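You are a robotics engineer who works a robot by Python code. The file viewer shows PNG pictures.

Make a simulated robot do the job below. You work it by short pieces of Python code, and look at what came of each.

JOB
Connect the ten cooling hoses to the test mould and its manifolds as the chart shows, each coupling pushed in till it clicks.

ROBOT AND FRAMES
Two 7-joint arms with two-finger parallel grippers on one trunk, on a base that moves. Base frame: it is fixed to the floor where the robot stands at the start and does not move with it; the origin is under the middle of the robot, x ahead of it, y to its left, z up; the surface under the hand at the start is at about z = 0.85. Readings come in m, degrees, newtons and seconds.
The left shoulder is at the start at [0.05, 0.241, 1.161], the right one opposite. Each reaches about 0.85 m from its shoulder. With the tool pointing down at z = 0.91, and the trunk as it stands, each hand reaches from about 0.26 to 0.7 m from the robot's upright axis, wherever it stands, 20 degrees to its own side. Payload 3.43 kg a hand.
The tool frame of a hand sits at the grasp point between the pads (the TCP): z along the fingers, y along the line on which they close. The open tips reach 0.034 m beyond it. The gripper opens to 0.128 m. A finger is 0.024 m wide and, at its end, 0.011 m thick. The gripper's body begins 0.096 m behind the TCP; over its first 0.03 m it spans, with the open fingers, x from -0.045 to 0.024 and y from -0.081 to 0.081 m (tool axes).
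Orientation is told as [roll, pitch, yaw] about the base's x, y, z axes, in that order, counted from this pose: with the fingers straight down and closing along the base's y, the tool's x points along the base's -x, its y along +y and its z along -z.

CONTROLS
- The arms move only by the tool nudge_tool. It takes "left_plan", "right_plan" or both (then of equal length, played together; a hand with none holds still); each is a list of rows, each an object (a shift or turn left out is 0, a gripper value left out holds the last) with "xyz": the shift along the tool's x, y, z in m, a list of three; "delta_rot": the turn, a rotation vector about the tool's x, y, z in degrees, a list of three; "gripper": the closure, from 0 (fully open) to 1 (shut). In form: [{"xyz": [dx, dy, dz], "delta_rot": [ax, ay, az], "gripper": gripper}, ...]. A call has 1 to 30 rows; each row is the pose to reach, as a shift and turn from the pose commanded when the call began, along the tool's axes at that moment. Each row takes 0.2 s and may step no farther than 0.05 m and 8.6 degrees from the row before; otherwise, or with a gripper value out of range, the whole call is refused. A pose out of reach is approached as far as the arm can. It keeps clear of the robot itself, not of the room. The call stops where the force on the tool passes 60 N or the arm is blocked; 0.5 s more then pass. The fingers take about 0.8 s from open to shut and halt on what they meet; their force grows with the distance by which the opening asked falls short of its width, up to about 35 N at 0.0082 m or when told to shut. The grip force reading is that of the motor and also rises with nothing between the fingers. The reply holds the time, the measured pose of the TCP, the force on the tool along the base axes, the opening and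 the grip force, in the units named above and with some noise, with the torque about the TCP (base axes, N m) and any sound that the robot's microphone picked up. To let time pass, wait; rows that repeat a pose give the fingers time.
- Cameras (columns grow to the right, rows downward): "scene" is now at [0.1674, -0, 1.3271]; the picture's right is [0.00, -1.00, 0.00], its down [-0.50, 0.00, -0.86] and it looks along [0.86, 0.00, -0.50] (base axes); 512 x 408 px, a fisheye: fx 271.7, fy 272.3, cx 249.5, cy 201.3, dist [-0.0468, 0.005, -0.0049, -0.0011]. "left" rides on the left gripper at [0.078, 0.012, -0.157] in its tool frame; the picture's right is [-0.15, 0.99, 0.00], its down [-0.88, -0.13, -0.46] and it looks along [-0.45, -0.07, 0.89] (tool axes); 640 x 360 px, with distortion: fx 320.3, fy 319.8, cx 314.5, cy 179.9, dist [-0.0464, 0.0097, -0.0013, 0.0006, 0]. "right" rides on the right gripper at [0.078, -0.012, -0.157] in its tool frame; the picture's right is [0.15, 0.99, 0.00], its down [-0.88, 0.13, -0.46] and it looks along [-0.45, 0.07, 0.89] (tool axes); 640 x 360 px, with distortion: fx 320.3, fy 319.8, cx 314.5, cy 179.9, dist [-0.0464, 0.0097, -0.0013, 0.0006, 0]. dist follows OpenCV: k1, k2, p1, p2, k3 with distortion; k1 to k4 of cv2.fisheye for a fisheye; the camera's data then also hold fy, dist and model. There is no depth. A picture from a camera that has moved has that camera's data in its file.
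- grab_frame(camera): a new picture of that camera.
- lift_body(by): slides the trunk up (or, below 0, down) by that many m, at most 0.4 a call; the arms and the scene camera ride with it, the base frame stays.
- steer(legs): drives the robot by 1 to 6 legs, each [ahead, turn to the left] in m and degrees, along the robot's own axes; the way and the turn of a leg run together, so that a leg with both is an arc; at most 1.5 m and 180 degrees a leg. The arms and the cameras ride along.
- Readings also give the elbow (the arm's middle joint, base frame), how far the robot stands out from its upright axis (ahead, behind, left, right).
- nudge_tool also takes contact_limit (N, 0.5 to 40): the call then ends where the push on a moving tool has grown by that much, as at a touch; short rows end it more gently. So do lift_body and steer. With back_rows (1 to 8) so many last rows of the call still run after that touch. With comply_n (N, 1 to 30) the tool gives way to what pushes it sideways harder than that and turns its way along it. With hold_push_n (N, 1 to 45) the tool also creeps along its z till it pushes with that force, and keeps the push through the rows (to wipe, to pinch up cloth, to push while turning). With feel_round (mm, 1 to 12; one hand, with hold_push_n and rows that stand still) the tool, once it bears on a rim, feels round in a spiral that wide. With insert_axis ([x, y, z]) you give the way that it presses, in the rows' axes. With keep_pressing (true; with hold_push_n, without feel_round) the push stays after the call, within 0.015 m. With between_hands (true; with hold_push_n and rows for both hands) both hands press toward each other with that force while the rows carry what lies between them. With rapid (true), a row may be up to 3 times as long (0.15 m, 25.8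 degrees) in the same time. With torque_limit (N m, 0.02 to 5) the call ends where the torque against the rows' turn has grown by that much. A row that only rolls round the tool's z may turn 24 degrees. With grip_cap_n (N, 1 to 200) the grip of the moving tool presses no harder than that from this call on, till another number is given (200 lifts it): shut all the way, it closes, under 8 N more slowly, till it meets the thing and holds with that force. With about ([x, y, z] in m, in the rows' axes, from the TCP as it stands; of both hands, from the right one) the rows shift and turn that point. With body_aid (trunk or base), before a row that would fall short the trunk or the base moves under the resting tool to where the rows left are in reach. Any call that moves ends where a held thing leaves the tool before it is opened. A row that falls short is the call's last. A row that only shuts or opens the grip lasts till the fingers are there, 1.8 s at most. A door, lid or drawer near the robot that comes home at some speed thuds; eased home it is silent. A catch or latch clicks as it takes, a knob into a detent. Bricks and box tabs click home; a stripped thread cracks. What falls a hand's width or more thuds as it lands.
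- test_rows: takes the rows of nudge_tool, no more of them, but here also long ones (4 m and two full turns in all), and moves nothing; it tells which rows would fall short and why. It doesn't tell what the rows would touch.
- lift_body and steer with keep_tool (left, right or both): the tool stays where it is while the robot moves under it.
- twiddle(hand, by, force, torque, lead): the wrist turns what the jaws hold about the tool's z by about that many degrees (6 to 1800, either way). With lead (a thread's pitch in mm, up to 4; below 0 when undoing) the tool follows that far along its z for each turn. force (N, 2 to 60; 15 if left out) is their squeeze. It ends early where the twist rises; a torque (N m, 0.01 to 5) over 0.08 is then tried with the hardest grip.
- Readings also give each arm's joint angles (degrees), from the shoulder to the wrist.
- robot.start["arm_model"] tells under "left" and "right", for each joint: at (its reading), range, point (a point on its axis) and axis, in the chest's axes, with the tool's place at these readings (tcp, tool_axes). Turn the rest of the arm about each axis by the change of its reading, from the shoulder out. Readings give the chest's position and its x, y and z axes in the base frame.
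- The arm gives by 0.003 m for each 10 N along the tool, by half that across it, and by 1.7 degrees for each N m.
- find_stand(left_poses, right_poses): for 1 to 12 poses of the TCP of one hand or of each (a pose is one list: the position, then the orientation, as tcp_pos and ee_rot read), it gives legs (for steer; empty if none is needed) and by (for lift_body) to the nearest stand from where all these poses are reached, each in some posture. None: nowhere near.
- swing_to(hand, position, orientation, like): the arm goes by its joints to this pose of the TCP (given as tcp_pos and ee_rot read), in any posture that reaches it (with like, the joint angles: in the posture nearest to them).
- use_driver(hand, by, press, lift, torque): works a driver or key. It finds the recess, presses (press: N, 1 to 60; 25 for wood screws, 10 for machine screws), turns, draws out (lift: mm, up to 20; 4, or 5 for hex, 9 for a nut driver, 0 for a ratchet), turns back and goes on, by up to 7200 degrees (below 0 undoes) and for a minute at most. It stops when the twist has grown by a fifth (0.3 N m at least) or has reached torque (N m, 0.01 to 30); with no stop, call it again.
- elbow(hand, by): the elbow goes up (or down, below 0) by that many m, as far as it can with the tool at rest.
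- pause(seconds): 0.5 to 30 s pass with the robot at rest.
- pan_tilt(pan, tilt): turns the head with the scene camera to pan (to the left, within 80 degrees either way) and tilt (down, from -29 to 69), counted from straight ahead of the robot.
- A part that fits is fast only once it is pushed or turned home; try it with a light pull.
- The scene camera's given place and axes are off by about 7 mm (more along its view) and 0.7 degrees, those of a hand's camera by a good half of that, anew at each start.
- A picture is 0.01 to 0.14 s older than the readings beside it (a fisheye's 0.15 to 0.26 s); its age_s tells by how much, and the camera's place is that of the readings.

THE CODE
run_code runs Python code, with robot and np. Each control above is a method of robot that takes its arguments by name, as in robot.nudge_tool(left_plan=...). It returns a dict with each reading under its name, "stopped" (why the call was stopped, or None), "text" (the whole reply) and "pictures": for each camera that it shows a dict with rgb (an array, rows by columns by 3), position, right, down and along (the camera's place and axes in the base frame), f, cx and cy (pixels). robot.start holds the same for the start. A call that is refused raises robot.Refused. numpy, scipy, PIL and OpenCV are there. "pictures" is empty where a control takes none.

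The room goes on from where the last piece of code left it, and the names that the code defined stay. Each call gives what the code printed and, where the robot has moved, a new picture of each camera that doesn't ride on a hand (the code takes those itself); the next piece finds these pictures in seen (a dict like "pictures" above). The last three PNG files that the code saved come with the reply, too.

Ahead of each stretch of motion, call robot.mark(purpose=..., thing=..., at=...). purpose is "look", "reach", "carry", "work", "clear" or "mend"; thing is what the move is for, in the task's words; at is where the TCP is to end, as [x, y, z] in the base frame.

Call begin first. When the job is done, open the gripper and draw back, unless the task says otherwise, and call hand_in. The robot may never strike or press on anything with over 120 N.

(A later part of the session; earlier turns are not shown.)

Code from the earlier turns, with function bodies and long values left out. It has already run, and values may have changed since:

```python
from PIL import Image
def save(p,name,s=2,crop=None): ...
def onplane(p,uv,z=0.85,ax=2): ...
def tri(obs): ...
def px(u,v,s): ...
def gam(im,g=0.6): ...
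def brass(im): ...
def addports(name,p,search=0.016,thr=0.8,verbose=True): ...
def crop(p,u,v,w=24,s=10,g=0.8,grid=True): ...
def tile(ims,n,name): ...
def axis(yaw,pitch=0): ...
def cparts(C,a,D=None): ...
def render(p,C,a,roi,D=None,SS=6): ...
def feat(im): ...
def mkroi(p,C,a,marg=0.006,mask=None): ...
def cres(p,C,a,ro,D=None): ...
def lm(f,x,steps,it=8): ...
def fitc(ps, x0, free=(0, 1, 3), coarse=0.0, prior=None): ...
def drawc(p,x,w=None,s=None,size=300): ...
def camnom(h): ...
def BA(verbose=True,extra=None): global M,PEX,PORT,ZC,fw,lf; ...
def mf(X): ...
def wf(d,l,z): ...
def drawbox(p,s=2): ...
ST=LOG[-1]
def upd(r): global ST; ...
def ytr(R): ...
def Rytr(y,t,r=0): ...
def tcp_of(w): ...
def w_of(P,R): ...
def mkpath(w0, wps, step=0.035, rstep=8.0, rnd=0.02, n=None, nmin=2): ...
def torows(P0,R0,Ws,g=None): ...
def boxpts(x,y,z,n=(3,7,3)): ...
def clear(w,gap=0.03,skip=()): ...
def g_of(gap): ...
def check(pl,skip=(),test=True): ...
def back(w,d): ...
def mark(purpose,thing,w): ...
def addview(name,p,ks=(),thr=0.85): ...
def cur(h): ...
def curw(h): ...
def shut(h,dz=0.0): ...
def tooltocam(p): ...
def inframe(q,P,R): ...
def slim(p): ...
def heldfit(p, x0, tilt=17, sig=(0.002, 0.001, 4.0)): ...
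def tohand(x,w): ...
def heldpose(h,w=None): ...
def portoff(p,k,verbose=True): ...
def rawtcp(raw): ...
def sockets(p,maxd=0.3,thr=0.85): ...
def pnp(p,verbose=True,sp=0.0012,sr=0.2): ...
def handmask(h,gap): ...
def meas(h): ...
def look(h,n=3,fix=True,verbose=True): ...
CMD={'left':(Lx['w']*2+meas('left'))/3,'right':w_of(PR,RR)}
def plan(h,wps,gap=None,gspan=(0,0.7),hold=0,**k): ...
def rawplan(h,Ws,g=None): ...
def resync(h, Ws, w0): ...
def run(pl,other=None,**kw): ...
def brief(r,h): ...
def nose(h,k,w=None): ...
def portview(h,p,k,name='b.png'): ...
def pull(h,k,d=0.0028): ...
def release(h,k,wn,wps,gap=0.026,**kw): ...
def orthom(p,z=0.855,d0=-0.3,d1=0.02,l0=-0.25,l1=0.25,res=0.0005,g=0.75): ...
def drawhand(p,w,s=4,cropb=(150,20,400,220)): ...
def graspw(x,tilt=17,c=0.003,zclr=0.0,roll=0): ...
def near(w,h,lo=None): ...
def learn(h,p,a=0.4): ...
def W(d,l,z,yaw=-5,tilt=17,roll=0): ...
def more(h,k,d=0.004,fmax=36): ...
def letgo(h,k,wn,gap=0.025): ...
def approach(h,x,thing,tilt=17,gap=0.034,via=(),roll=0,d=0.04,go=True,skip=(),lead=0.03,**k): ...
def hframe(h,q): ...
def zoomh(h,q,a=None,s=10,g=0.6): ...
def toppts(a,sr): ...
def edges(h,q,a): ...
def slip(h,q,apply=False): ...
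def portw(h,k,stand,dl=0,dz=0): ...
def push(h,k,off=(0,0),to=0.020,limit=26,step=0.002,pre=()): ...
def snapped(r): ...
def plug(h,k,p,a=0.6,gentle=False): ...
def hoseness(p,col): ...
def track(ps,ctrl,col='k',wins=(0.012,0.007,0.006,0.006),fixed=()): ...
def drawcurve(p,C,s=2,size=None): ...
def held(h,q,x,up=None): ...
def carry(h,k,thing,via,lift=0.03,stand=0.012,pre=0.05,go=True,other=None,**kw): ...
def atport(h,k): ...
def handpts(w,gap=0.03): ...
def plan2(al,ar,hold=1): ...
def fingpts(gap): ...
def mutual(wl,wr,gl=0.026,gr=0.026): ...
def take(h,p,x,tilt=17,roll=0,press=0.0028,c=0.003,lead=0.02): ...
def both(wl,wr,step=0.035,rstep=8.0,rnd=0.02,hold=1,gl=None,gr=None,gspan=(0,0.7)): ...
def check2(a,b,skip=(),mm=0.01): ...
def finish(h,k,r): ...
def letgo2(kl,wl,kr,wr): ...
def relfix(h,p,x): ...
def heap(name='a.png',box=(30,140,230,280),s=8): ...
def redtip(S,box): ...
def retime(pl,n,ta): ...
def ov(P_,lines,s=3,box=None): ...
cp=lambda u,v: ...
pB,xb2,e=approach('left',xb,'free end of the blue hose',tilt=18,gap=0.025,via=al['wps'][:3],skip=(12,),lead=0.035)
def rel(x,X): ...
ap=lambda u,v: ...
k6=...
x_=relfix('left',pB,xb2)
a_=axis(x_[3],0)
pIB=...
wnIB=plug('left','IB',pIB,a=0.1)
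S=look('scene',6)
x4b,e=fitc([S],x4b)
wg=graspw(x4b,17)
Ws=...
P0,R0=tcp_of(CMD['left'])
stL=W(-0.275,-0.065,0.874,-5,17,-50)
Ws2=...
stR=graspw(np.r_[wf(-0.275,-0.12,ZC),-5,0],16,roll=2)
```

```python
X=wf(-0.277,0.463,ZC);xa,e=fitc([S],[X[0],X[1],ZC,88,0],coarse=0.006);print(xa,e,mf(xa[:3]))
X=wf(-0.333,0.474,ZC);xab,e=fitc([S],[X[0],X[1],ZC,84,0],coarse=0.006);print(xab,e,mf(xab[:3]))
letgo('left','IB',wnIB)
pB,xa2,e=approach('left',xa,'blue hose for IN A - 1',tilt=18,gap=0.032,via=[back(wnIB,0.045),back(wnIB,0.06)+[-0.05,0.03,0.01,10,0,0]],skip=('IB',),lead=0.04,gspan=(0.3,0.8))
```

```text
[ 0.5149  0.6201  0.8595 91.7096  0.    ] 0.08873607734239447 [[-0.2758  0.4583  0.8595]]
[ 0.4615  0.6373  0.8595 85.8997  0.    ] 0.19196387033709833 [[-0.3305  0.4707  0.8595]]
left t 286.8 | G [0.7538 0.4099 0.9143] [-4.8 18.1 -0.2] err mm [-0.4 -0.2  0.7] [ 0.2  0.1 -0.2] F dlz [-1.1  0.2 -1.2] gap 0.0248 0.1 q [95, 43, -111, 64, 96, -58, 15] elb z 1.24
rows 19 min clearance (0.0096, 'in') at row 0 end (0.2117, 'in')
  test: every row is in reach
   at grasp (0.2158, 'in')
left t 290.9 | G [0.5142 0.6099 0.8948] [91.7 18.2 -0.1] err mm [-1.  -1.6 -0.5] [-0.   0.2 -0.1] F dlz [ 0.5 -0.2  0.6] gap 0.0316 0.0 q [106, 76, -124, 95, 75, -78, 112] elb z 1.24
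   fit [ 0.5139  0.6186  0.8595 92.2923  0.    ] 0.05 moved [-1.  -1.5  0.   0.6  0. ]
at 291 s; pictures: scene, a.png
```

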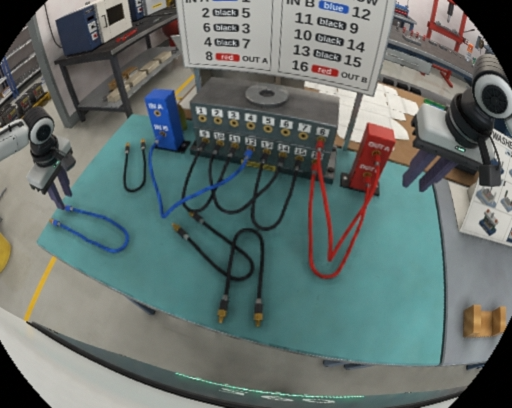

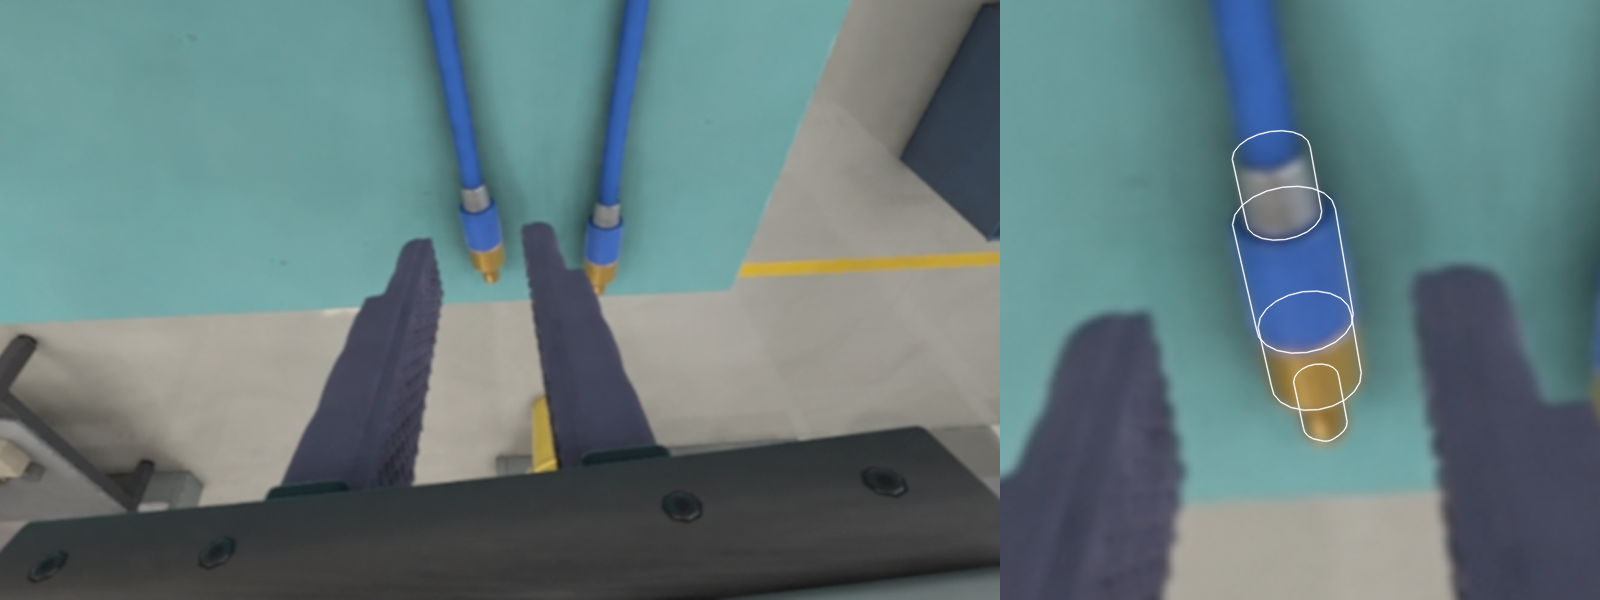

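```python
mark('reach','blue hose for IN A - 1',graspw(xa2,18))
q=take('left',pB,relfix('left',pB,xa2),tilt=18,press=0.0025)
if 0.0135<ST['left_finger_gap']<0.016:
    p1=carry('left',1,'blue hose for IN A - 1',[W(-0.265,0.447,0.895,88,18),W(-0.19,0.375,0.96,60,18),W(-0.13,0.26,0.99,20,18),W(-0.105,0.165,0.988,-2,18)],lift=0,step=0.03,pre=0.04)
    S=look('scene',6);Image.fromarray(orthom(S,0.86,-0.45,0.05,-0.25,0.55,res=0.0006)).save('a.png')
```

```text
left t 292.4 | G [0.5143 0.6236 0.8569] [92.3 17.8 -0.1] err mm [-0.1  0.4  2.2] [ 0.  -0.2 -0.1] F dlz [-0.3 -0.2  2.9] gap 0.0316 0.3 q [101, 74, -124, 90, 75, -72, 112] elb z 1.23
left t 293.2 | G [0.5141 0.6233 0.8569] [92.3 17.8 -0.1] err mm [-0.3  0.1  2.2] [-0.  -0.2 -0.1] F dlz [-1.6 -0.4  2.9] gap 0.0145 35.0 q [101, 75, -124, 90, 75, -72, 112] elb z 1.23
   in hand [-0.0026  0.0003  0.0025  0.      0.    ] 0.15 | up by picture pose 0.0011
rows 19 min clearance (0.0311, 'mould') at row 17 end (0.0311, 'mould')
  test: every row is in reach
left t 297.2 | G [0.7179 0.2837 0.9859] [-5.  17.9 -0.3] err mm [-0.7  1.1  1.9] [ 0.1 -0.1 -0.3] F dlz [-0.1 -0.7 -0.7] gap 0.0145 34.7 q [103, 38, -107, 83, 90, -68, 39] elb z 1.27
pnp [3, 4, 5, 6, 7, 'IA'] res 0.13999999999999999 shift mm [ 0.3 -1.5 -0.3] [-0.03  0.   -0.01] G shift [ 0.3 -1.5 -0.3]
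   edges [133.1 149.1 176.7] model [133.6 150.4 176.6] shift [-0.2 -0.6 -0.3] -> along,up mm [ 0.  -0.3] pitch -0.1
   by picture: nose vs socket mm [-11.3   0.3   1. ] angles [ 0.1  0.1 -0.3]
at 297 s; pictures: scene, b.png, a.png
```

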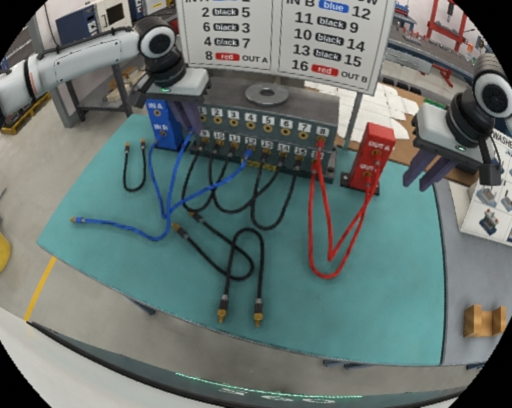

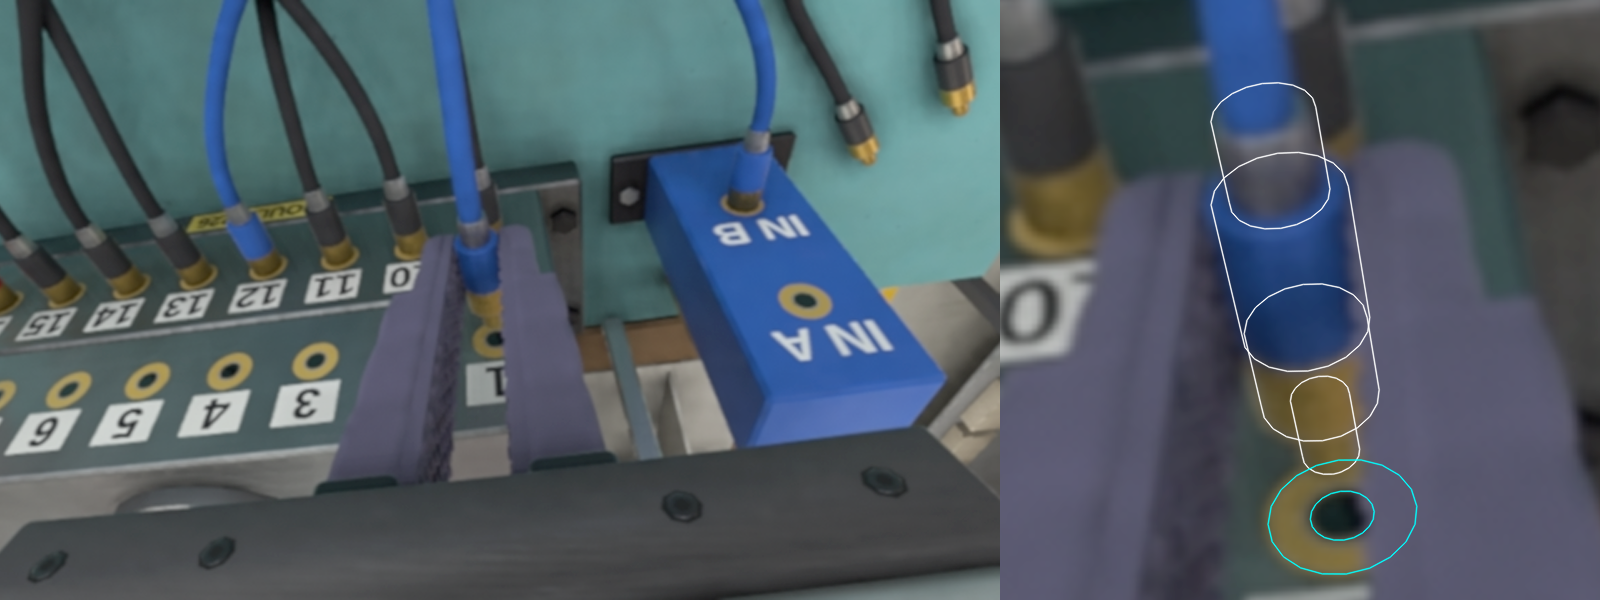

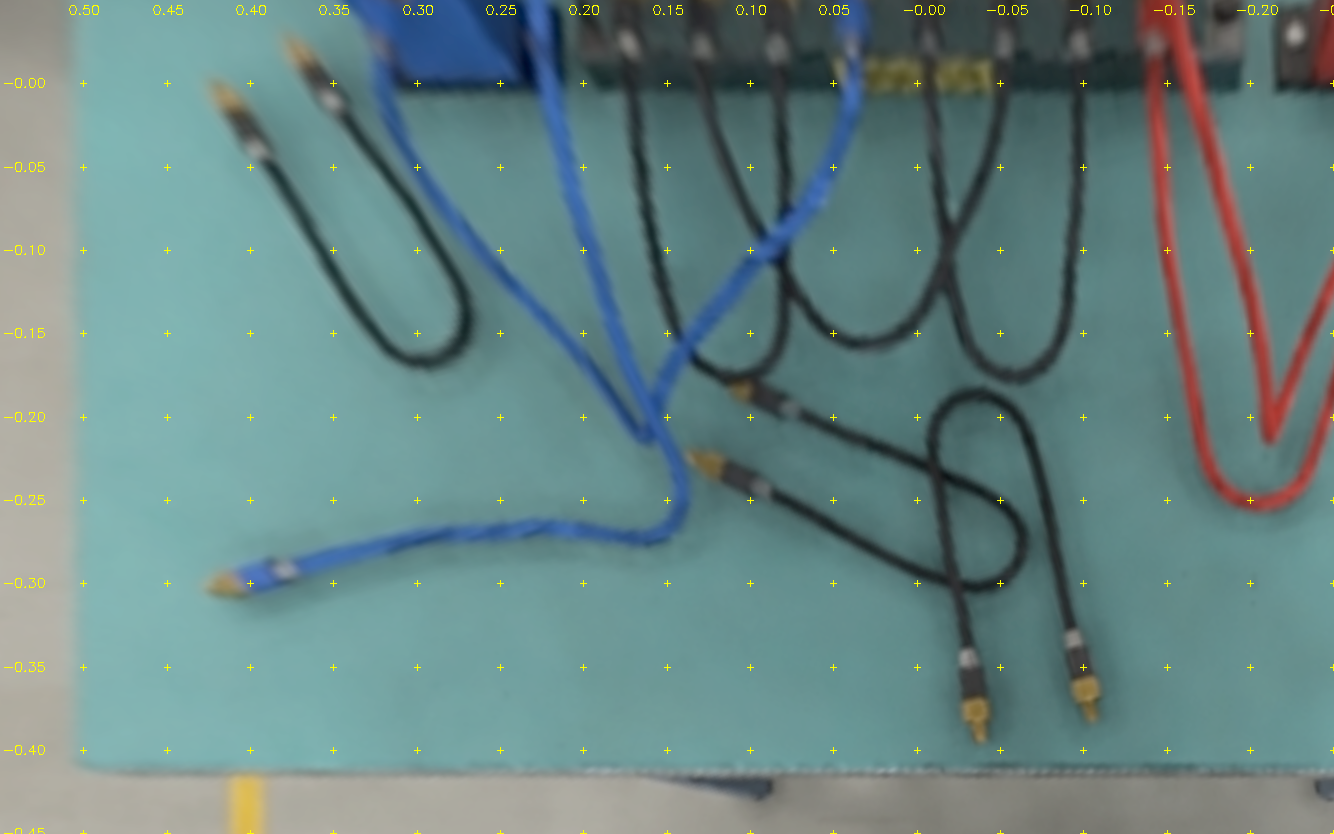

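```python
wn1=plug('left',1,p1)
print(wn1)
if wn1 is not None:
    S=look('scene',6)
    X=wf(-0.295,0.39,ZC);xa,e=fitc([S],[X[0],X[1],ZC,98,0],coarse=0.015);print(xa,e,mf(xa[:3]))
    if e<0.25:
        letgo('left',1,wn1)
        pB,xa2,e=approach('left',xa,'free end of the blue hose',tilt=18,gap=0.032,via=[back(wn1,0.045),back(wn1,0.05)+[-0.06,0.07,0.0,20,0,0]],skip=(1,),lead=0.04,gspan=(0.3,0.8))
```

```text
left t 300.4 | G [0.742  0.2805 0.9842] [-5.2 17.2  0.2] err mm [-8.5  0.7  0.2] [-0.2 -0.8  0.2] F dlz [-16.   -2.2   2.1] gap 0.0145 35.2 q [101, 34, -106, 73, 92, -69, 34] elb z 1.27
    ['heard: snap']
   nose vs socket mm [11.5 -0.1 -0.2] torque [0.03, 0.3, -0.07]
left t 301.3 | G [0.7427 0.281  0.9834] [-5.2 18.4  0.2] err mm [ 3.5  0.2 -0.5] [-0.2  0.4  0.2] F dlz [ 3.5 -0.4 -1.1] gap 0.0145 35.4 q [101, 35, -106, 76, 90, -68, 36] elb z 1.27
   pull 3.5 N, nose [12.2  0.4 -0.3]
pnp [3, 4, 5, 6, 'IA'] res 0.04000000000000001 shift mm [ 0.3  0.2 -0. ] [-0.02 -0.02  0.04] G shift [0.4 0.2 0. ]
   by picture: nose vs socket mm [13.1  0.2 -0.5] angles [-0.1  0.4  0.2]
[ 0.742   0.2805  0.984  -5.0157 18.      0.    ]
[  0.4915   0.5542   0.8595 107.0956   0.    ] 0.10195915332809724 [[-0.2934  0.3905  0.8595]]
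left t 302.0 | G [0.7436 0.2816 0.9835] [-5.2 17.9  0.1] err mm [ 1.6  1.  -0.5] [-0.2 -0.1  0.1] F dlz [-0.3  1.3  0. ] gap 0.0245 0.1 q [101, 35, -105, 75, 91, -68, 35] elb z 1.27
rows 20 min clearance (0.0104, 'mould') at row 0 end (0.1637, 'hIB')
  test: every row is in reach
   at grasp (0.1456, 'hIB')
left t 306.5 | G [0.4931 0.5467 0.8966] [107.1  18.2  -0.1] err mm [-0.9  0.7  1.3] [ 0.   0.2 -0.1] F dlz [-0.  -0.9  0. ] gap 0.0317 0.0 q [102, 73, -119, 103, 77, -86, 137] elb z 1.24
   fit [  0.4905   0.554    0.8595 105.8392   0.    ] 0.06 moved [-1.  -0.2  0.  -1.3  0. ]
at 307 s; pictures: scene, b.png, a.png
```

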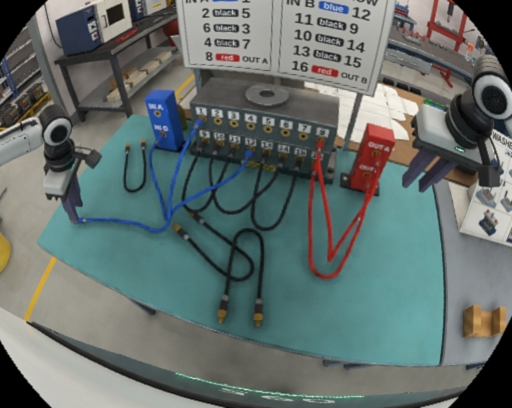

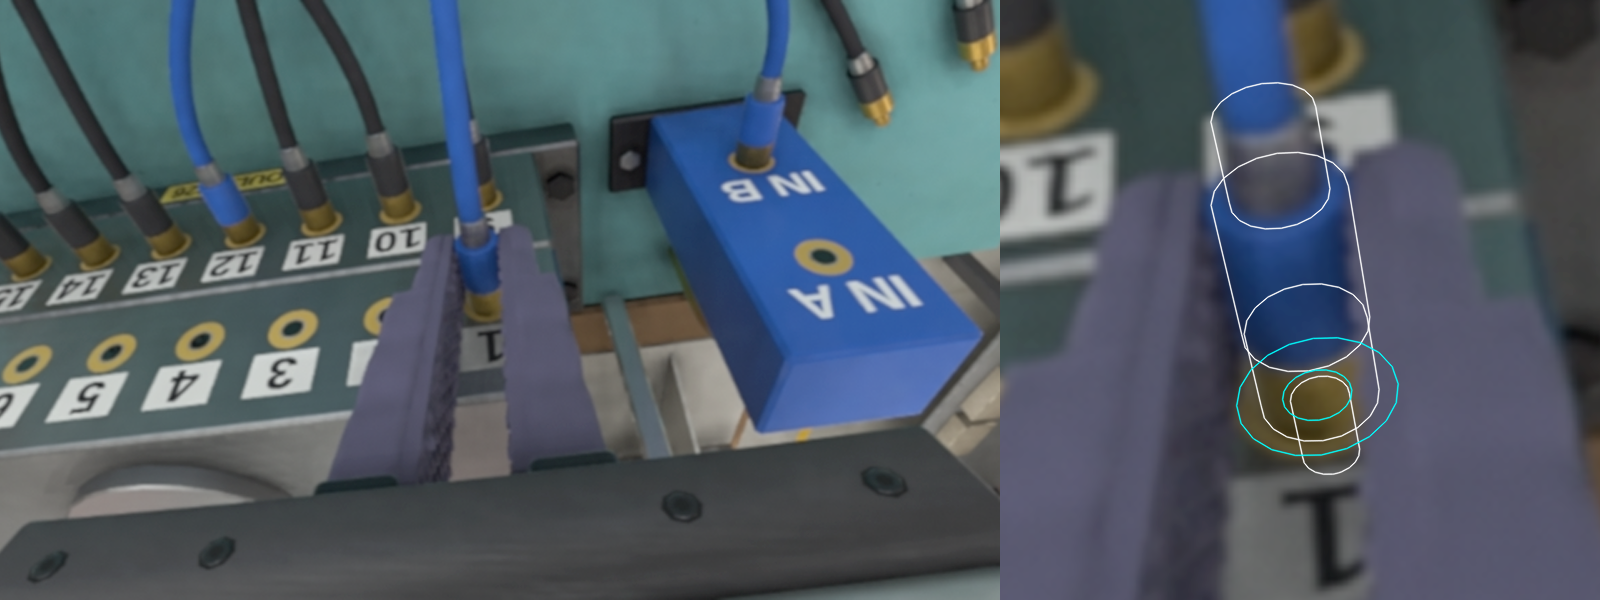

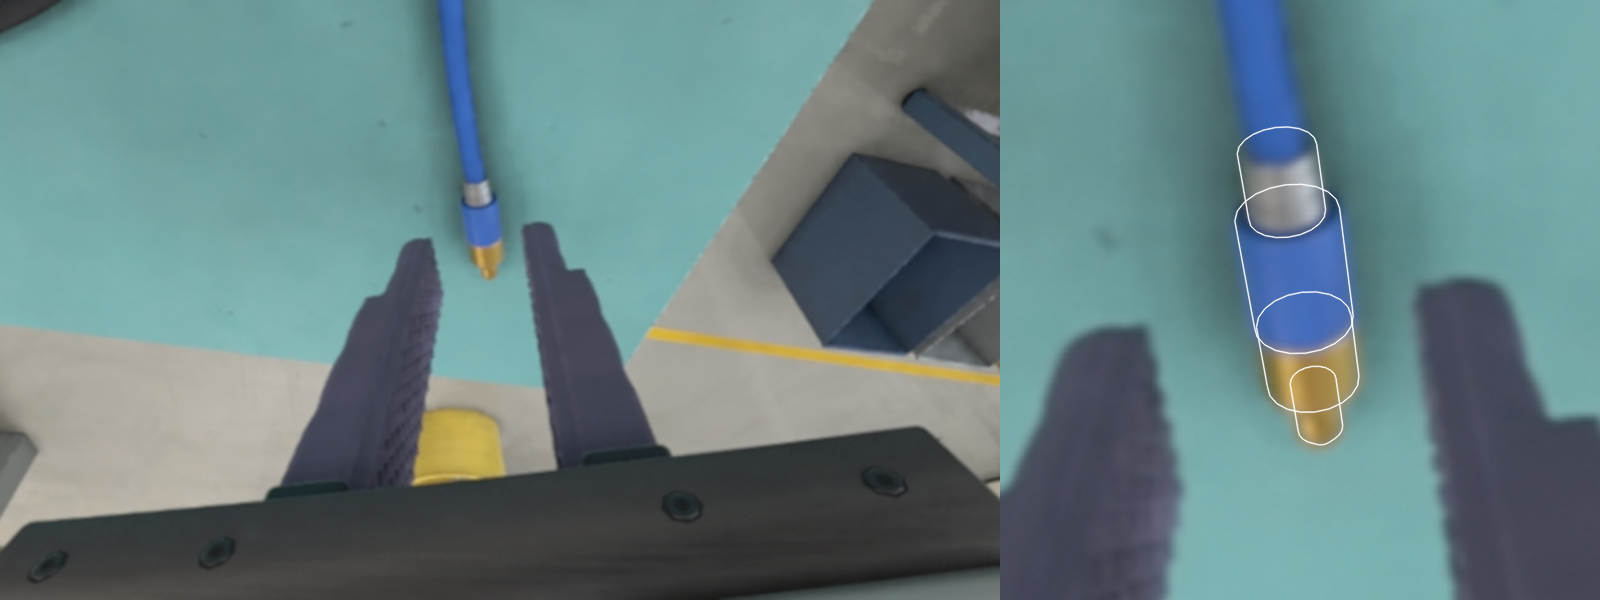

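```python
mark('reach','free end of the blue hose',graspw(xa2,18))
q=take('left',pB,relfix('left',pB,xa2),tilt=18,press=0.0025)
if 0.0135<ST['left_finger_gap']<0.016:
    pIA=carry('left','IA','blue hose for IN A - 1',[W(-0.285,0.39,0.895,100,18),W(-0.20,0.36,0.96,55,18),W(-0.12,0.29,0.986,8,18)],lift=0,step=0.03,pre=0.04)
```

```text
left t 308.0 | G [0.4907 0.5581 0.8566] [105.8  18.2  -0.2] err mm [0.6 1.1 1.8] [-0.   0.2 -0.2] F dlz [-0.2 -0.1  4.2] gap 0.0317 0.1 q [99, 72, -123, 100, 75, -78, 136] elb z 1.23
left t 308.8 | G [0.4888 0.5587 0.857 ] [105.8  18.2  -0.2] err mm [-1.3  1.7  2.2] [-0.   0.2 -0.2] F dlz [ 0.3 -0.1  2.5] gap 0.015 34.6 q [100, 72, -123, 100, 75, -78, 136] elb z 1.23
   in hand [-0.0042  0.0003  0.0025  0.      0.    ] 0.14 | up by picture pose 0.0016
rows 19 min clearance (0.0295, 'in') at row 17 end (0.0295, 'in')
  test: every row is in reach
left t 313.0 | G [0.7315 0.4118 0.9848] [-5.  17.9 -0. ] err mm [-0.  -0.3  1. ] [ 0.  -0.1 -0. ] F dlz [-0.1 -0.4 -0.6] gap 0.015 35.5 q [102, 48, -108, 73, 95, -67, 18] elb z 1.27
pnp [2, 3] res 0.020000000000000004 shift mm [ 0.3  0.6 -0.8] [0.13 0.03 0.1 ] G shift [ 0.3  1.1 -0.9]
   edges [131.4 147.2 175. ] model [131.4 148.4 174.8] shift [-1.9 -1.8 -0.8] -> along,up mm [-0.  -0.8] pitch 2.3
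   by picture: nose vs socket mm [-11.    0.3   0.9] angles [ 0.1 -0.1  0. ]
at 313 s; pictures: scene, b.png
```

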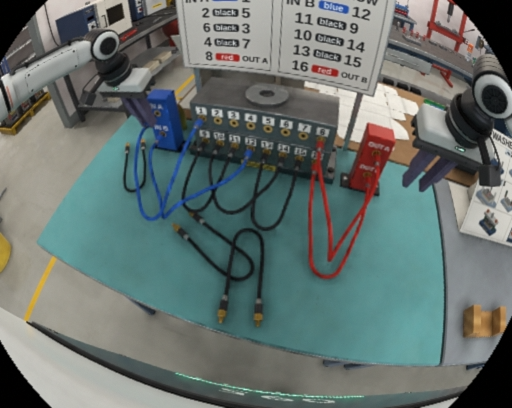

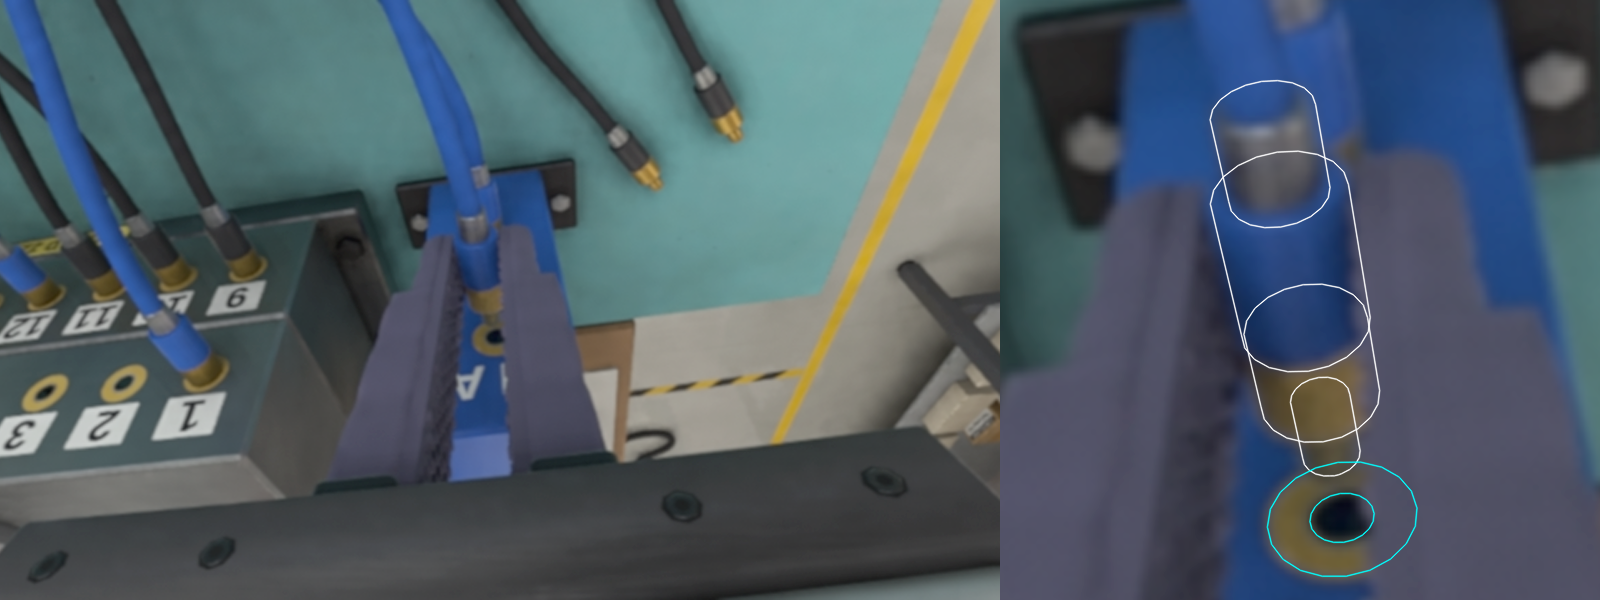

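```python
wnIA=plug('left','IA',pIA,a=0.7)
print(wnIA)
S=look('scene',6);Image.fromarray(orthom(S,0.86,-0.45,0.05,-0.25,0.55,res=0.0006)).save('a.png')
```

```text
left t 316.3 | G [0.7552 0.4095 0.9842] [-5.  16.8 -0. ] err mm [-8.1  0.2  0.3] [ 0.1 -1.2 -0. ] F dlz [-14.    0.6   2.7] gap 0.015 35.1 q [100, 42, -108, 62, 98, -68, 13] elb z 1.26
    ['heard: snap']
   nose vs socket mm [11.9 -0.5 -0.3] torque [0.02, 0.33, -0.05]
left t 317.0 | G [0.7547 0.4101 0.9837] [-4.9 18.2  0.2] err mm [ 2.2 -0.2 -0.2] [0.1 0.2 0.2] F dlz [ 4.6  3.2 -1.7] gap 0.015 35.2 q [101, 44, -108, 66, 96, -66, 15] elb z 1.27
   pull 4.6 N, nose [11.3  0.1 -0.1]
pnp [2, 3] res 0.020000000000000004 shift mm [0.8 0.1 0.2] [ 0.01 -0.07  0.09] G shift [1.  0.4 0.3]
   by picture: nose vs socket mm [12.2  0.6 -0.1] angles [0.2 0.3 0.1]
[ 0.7552  0.41    0.9839 -5.0157 18.      0.    ]
at 317 s; pictures: scene, b.png, a.png
```

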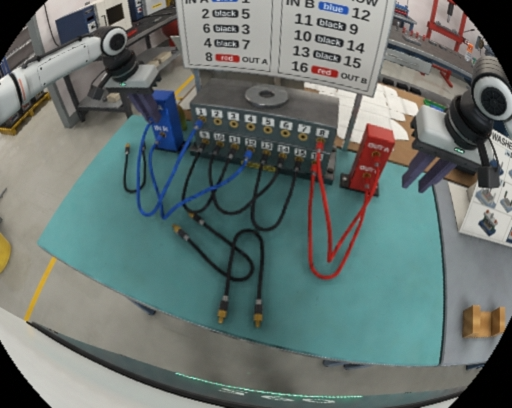

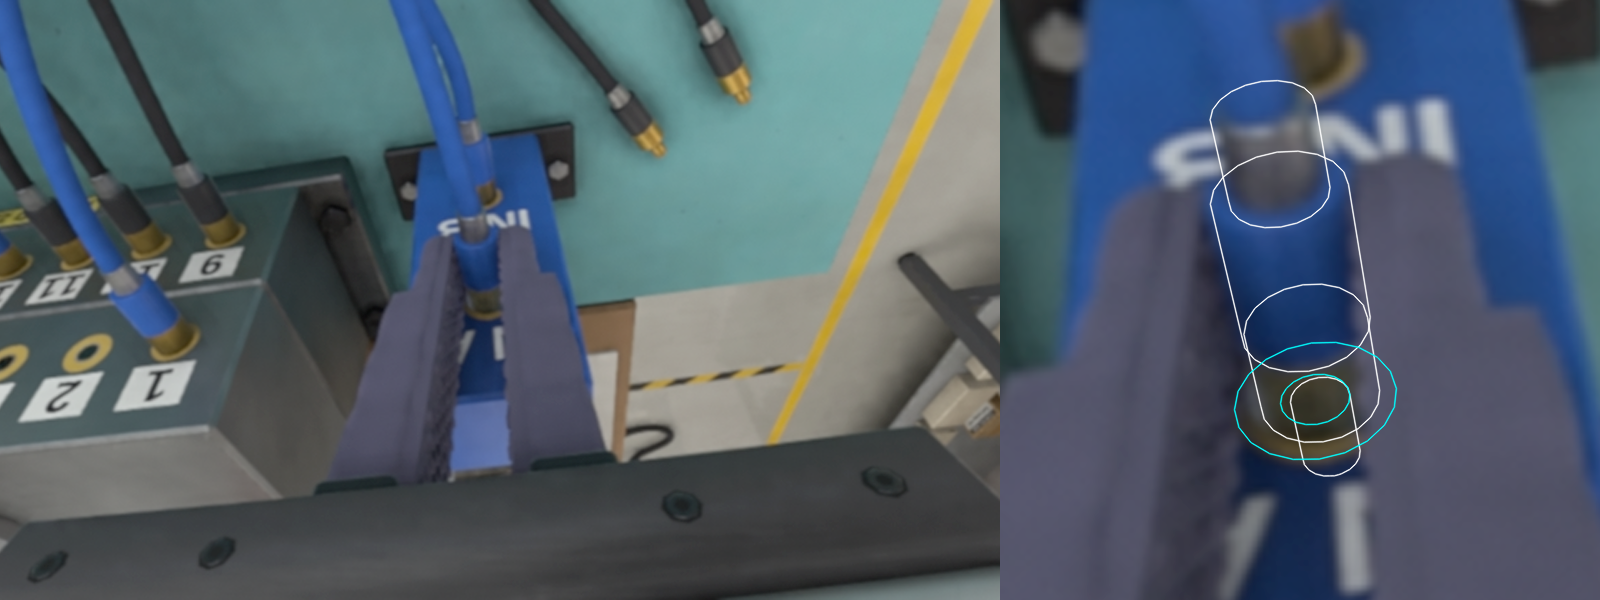

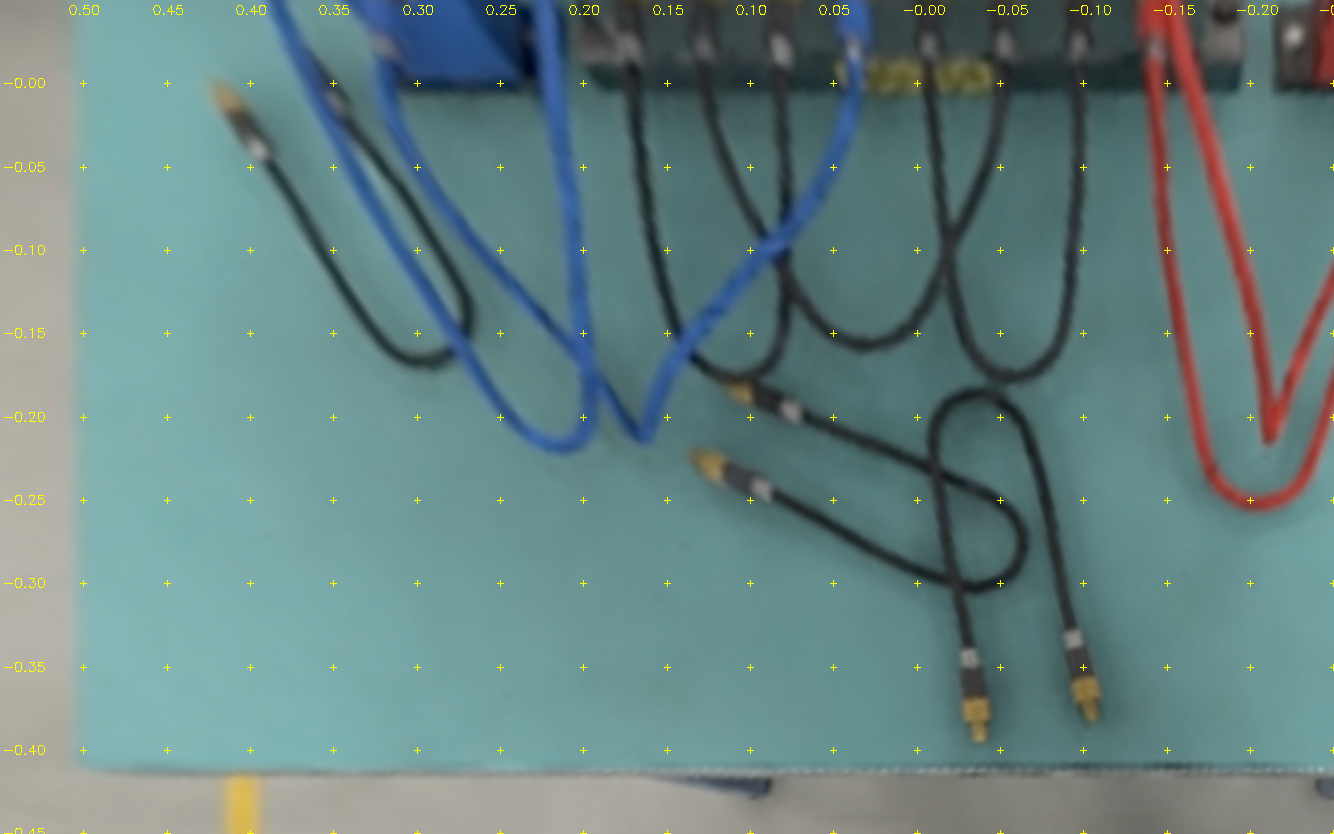

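```python
x4b,e=fitc([S],x4b);print(x4b,e)
letgo('left','IA',wnIA)
pK,xk,e=approach('left',x4b,'black hose for 4 - 7',tilt=17,gap=0.032,via=[back(wnIA,0.045),back(wnIA,0.06)+[-0.06,-0.03,0.0,-12,0,0],[0.54,0.22,1.02,-90,17,0],[0.45,0.12,1.0,-150,17,0]],skip=('IA',),lead=0.045,gspan=(0.3,0.8))
```

```text
[   0.3939    0.0726    0.8595 -171.83      0.    ] 0.04572217398045172
left t 318.1 | G [0.7534 0.4094 0.9837] [-5.3 18.1  0. ] err mm [-1.8 -0.6 -0.2] [-0.2  0.1  0. ] F dlz [-0.3  0.2  0.9] gap 0.025 0.1 q [100, 44, -107, 66, 96, -66, 14] elb z 1.27
rows 27 min clearance (0.0086, 'in') at row 0 end (0.1207, 'h8')
  test: every row is in reach
   at grasp (0.1204, 'h8')
left t 323.8 | G [0.3996 0.0746 0.8944] [-172.1   17.3   -0.1] err mm [-2.1  0.8 -1. ] [-0.2  0.3 -0.1] F dlz [ 0.2  0.  -0.4] gap 0.032 0.0 q [89, 19, -103, 108, 103, -76, -88] elb z 1.22
   fit [   0.3934    0.073     0.8595 -171.8848    0.    ] 0.07 moved [-0.5  0.3  0.  -0.1  0. ]
at 324 s; pictures: scene, a.png
```

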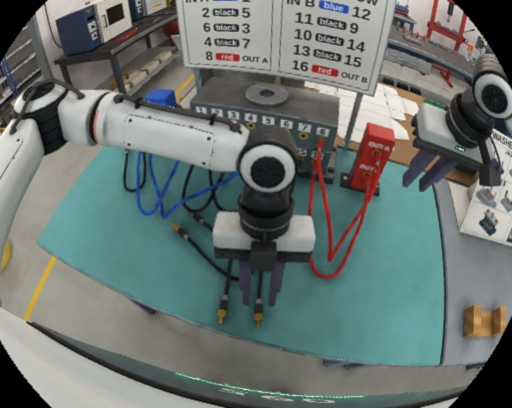

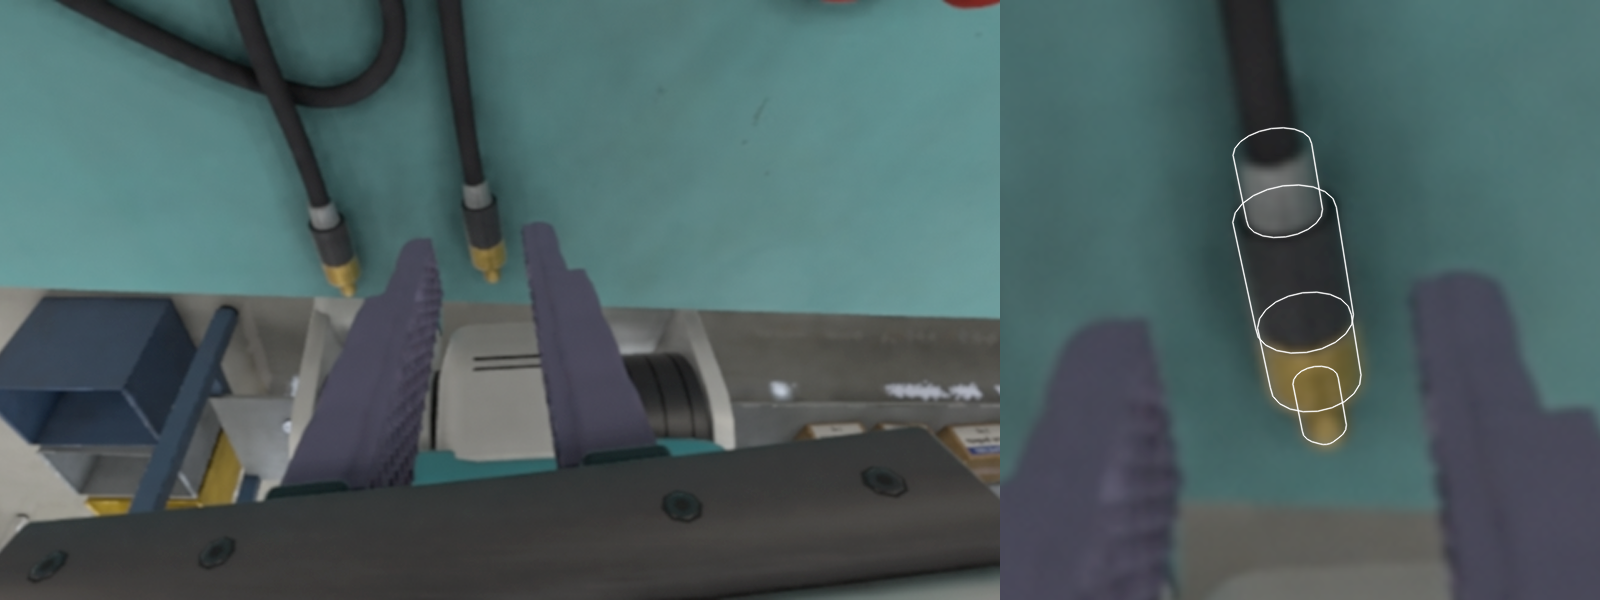

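```python
mark('reach','black hose for 4 - 7',graspw(xk,17))
q=take('left',pK,relfix('left',pK,xk),tilt=17,press=0.0025)
if 0.0135<ST['left_finger_gap']<0.016:
    pl=plan('left',[CMD['left']+[0.003,0,0.04,0,0,0],[0.425,0.075,1.02,-160,17,0],[0.47,0.05,1.07,-75,17,-10],W(-0.265,-0.115,1.04,-8,17,-40)],step=0.03);c=check(pl)
    print(min(mutual(w,CMD['right']) for w in pl['Ws']))
    if 'every row is in reach' in pl['test']['text']:
        mark('carry','black hose for 4 - 7',pl['Ws'][-1]);run(pl)
        S=look('scene',3);save(gam(S['rgb'],0.8),'s.png',2)
```

```text
left t 325.3 | G [0.3903 0.0725 0.8562] [-172.    16.8   -0.1] err mm [-0.7  0.4  1.6] [-0.1 -0.2 -0.1] F dlz [1.  1.6 4.7] gap 0.0319 0.0 q [85, 18, -107, 108, 97, -72, -86] elb z 1.20
left t 326.1 | G [0.3905 0.0726 0.8568] [-172.1   16.9    0.1] err mm [-0.5  0.6  2.2] [-0.2 -0.1  0.1] F dlz [0.2 0.  2.7] gap 0.015 34.9 q [85, 18, -107, 107, 98, -72, -87] elb z 1.20
   in hand [-0.0026  0.0003  0.0028  0.      0.    ] 0.13 | up by picture pose 0.0022
rows 28 min clearance (0.1203, 'h8') at row 0 end (0.1746, 'h8')
  test: every row is in reach
0.11205869040856878
left t 332.1 | G [0.4747 0.0479 1.0414] [ -8.5  17.2 -40.2] err mm [-0.9 -0.2  1.4] [-0.5  0.2 -0.2] F dlz [-0.8  0.2 -0.6] gap 0.015 35.0 q [124, 43, -124, 134, 90, -25, 86] elb z 1.34
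at 332 s; pictures: scene, b.png, s.png
```

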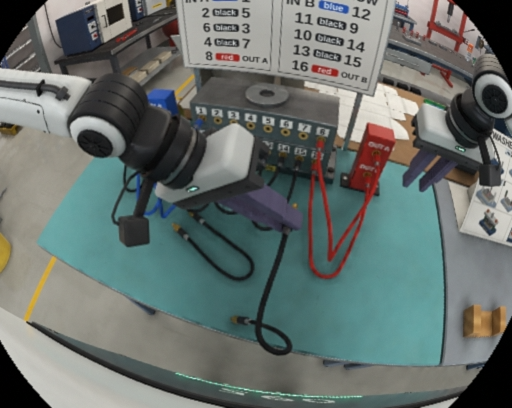

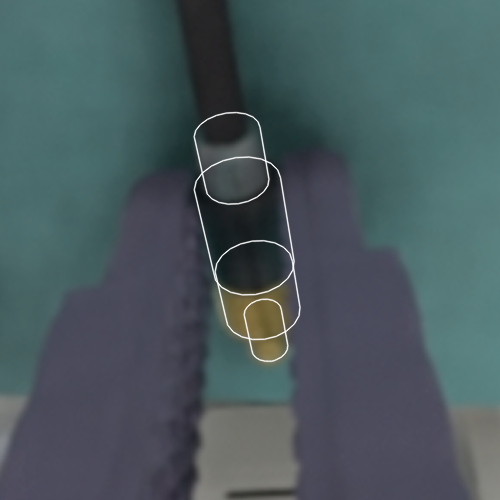

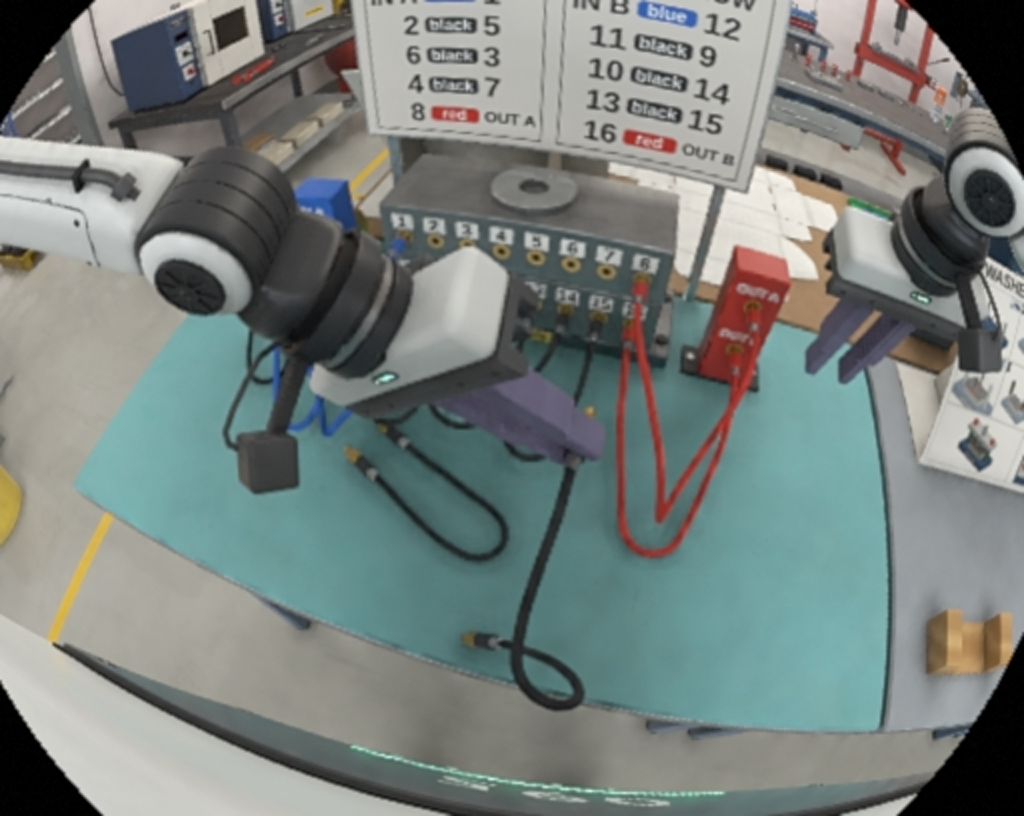

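```python
al=dict(wps=[W(-0.255,-0.112,1.105,-8,20,-42),W(-0.205,-0.115,1.125,-8,20,-45)],step=0.02)
ar=dict(wps=[W(-0.22,-0.30,1.01,3,17),W(-0.275,-0.265,0.96,10,17)],gap=0.025)
a,b=plan2(al,ar);ok=check2(a,b)
if ok:
    mark('carry','black hose for 4 - 7',a['Ws'][-1]);run(a,b)
    S=look('scene',2);save(gam(S['rgb'],0.8),'s.png',2);q=look('right',1);save(gam(q['rgb'],0.8),'a.png',1.6)
```

```text
rows 9 min clearance (0.1664, 'h8') at row 7 end (0.1664, 'h8')
rows 9 min clearance (0.0618, 'hOA') at row 0 end (0.1724, 'hOA')
hands apart min 0.085 at row 5, end 0.102 grip points up to 0.245 apart
  test: every row is in reach
left t 334.4 | G [0.5347 0.0429 1.127 ] [ -8.3  20.1 -44.8] err mm [-0.6  0.   2. ] [-0.3  0.1  0.2] F dlz [ 0.  -0.2 -0.5] gap 0.015 34.9 q [122, 46, -112, 122, 112, -32, 68] elb z 1.34
right t 334.4 | G [ 0.4525 -0.1024  0.9609] [ 9.9 16.6 -0.1] err mm [ 0.1 -2.   0.9] [-0.1 -0.4 -0.1] F dlz [-0.7  0.4 -0.5] gap 0.0249 0.1 q [78, 50, -82, 144, 68, -94, 83] elb z 1.19
at 335 s; pictures: scene, s.png, a.png
```

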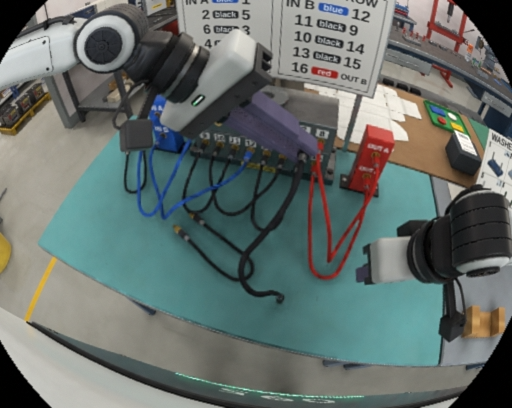

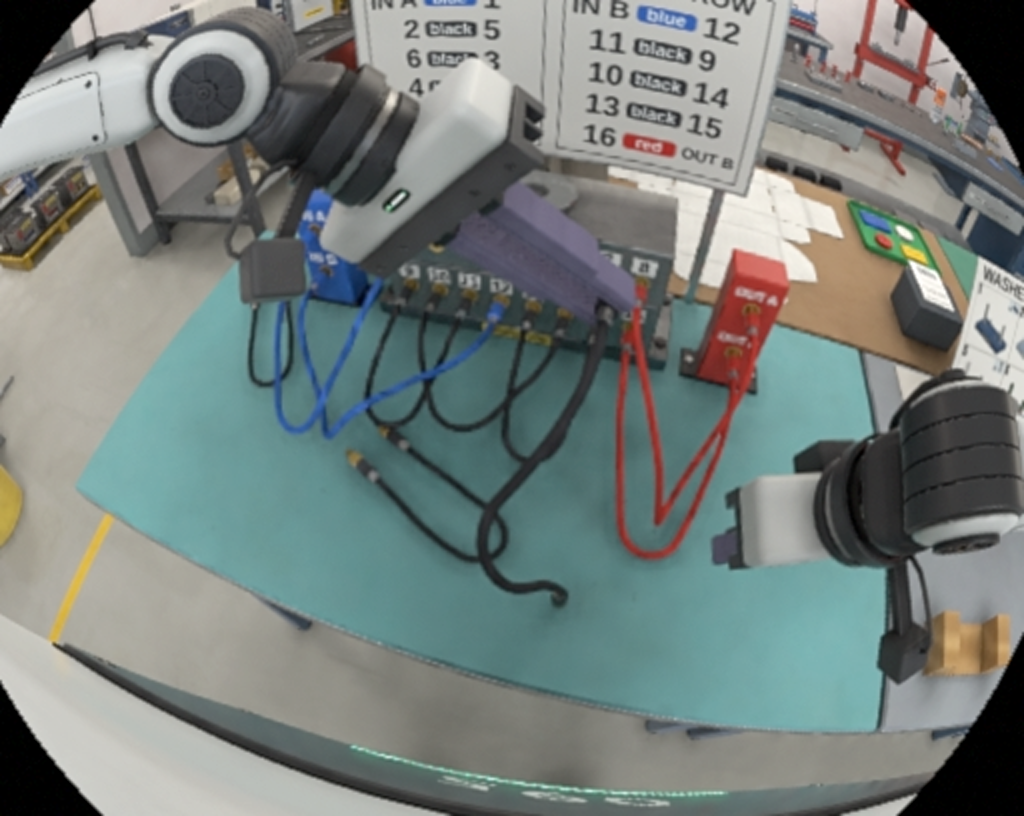

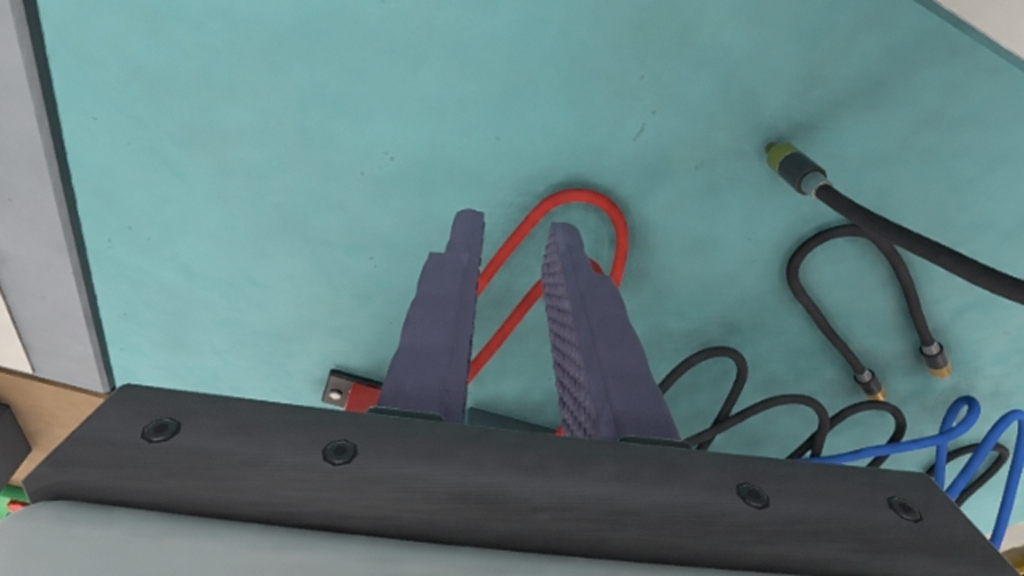

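```python
S=look('scene',4);q=look('right',2)
save(gam(S['rgb'],0.7),'s.png',10,(235,255,305,315));save(gam(q['rgb'],0.8),'a.png',6,(450,60,570,150))
X,e=tri([(S,px(560,597,2)),(q,px(815,183,1.6))]);print(mf(X),e)
print(mf(onplane(q,[px(769,146,1.6)],0.852)),mf(onplane(S,[px(558,603,2)],0.852)))
```

```text
[[-0.327  -0.1308  0.8982]] [[0.2, -0.7], [1.0, -1.5]]
[[-0.3188 -0.1338  0.852 ]] [[-0.3202 -0.1314  0.852 ]]
at 335 s; pictures: s.png, a.png
```

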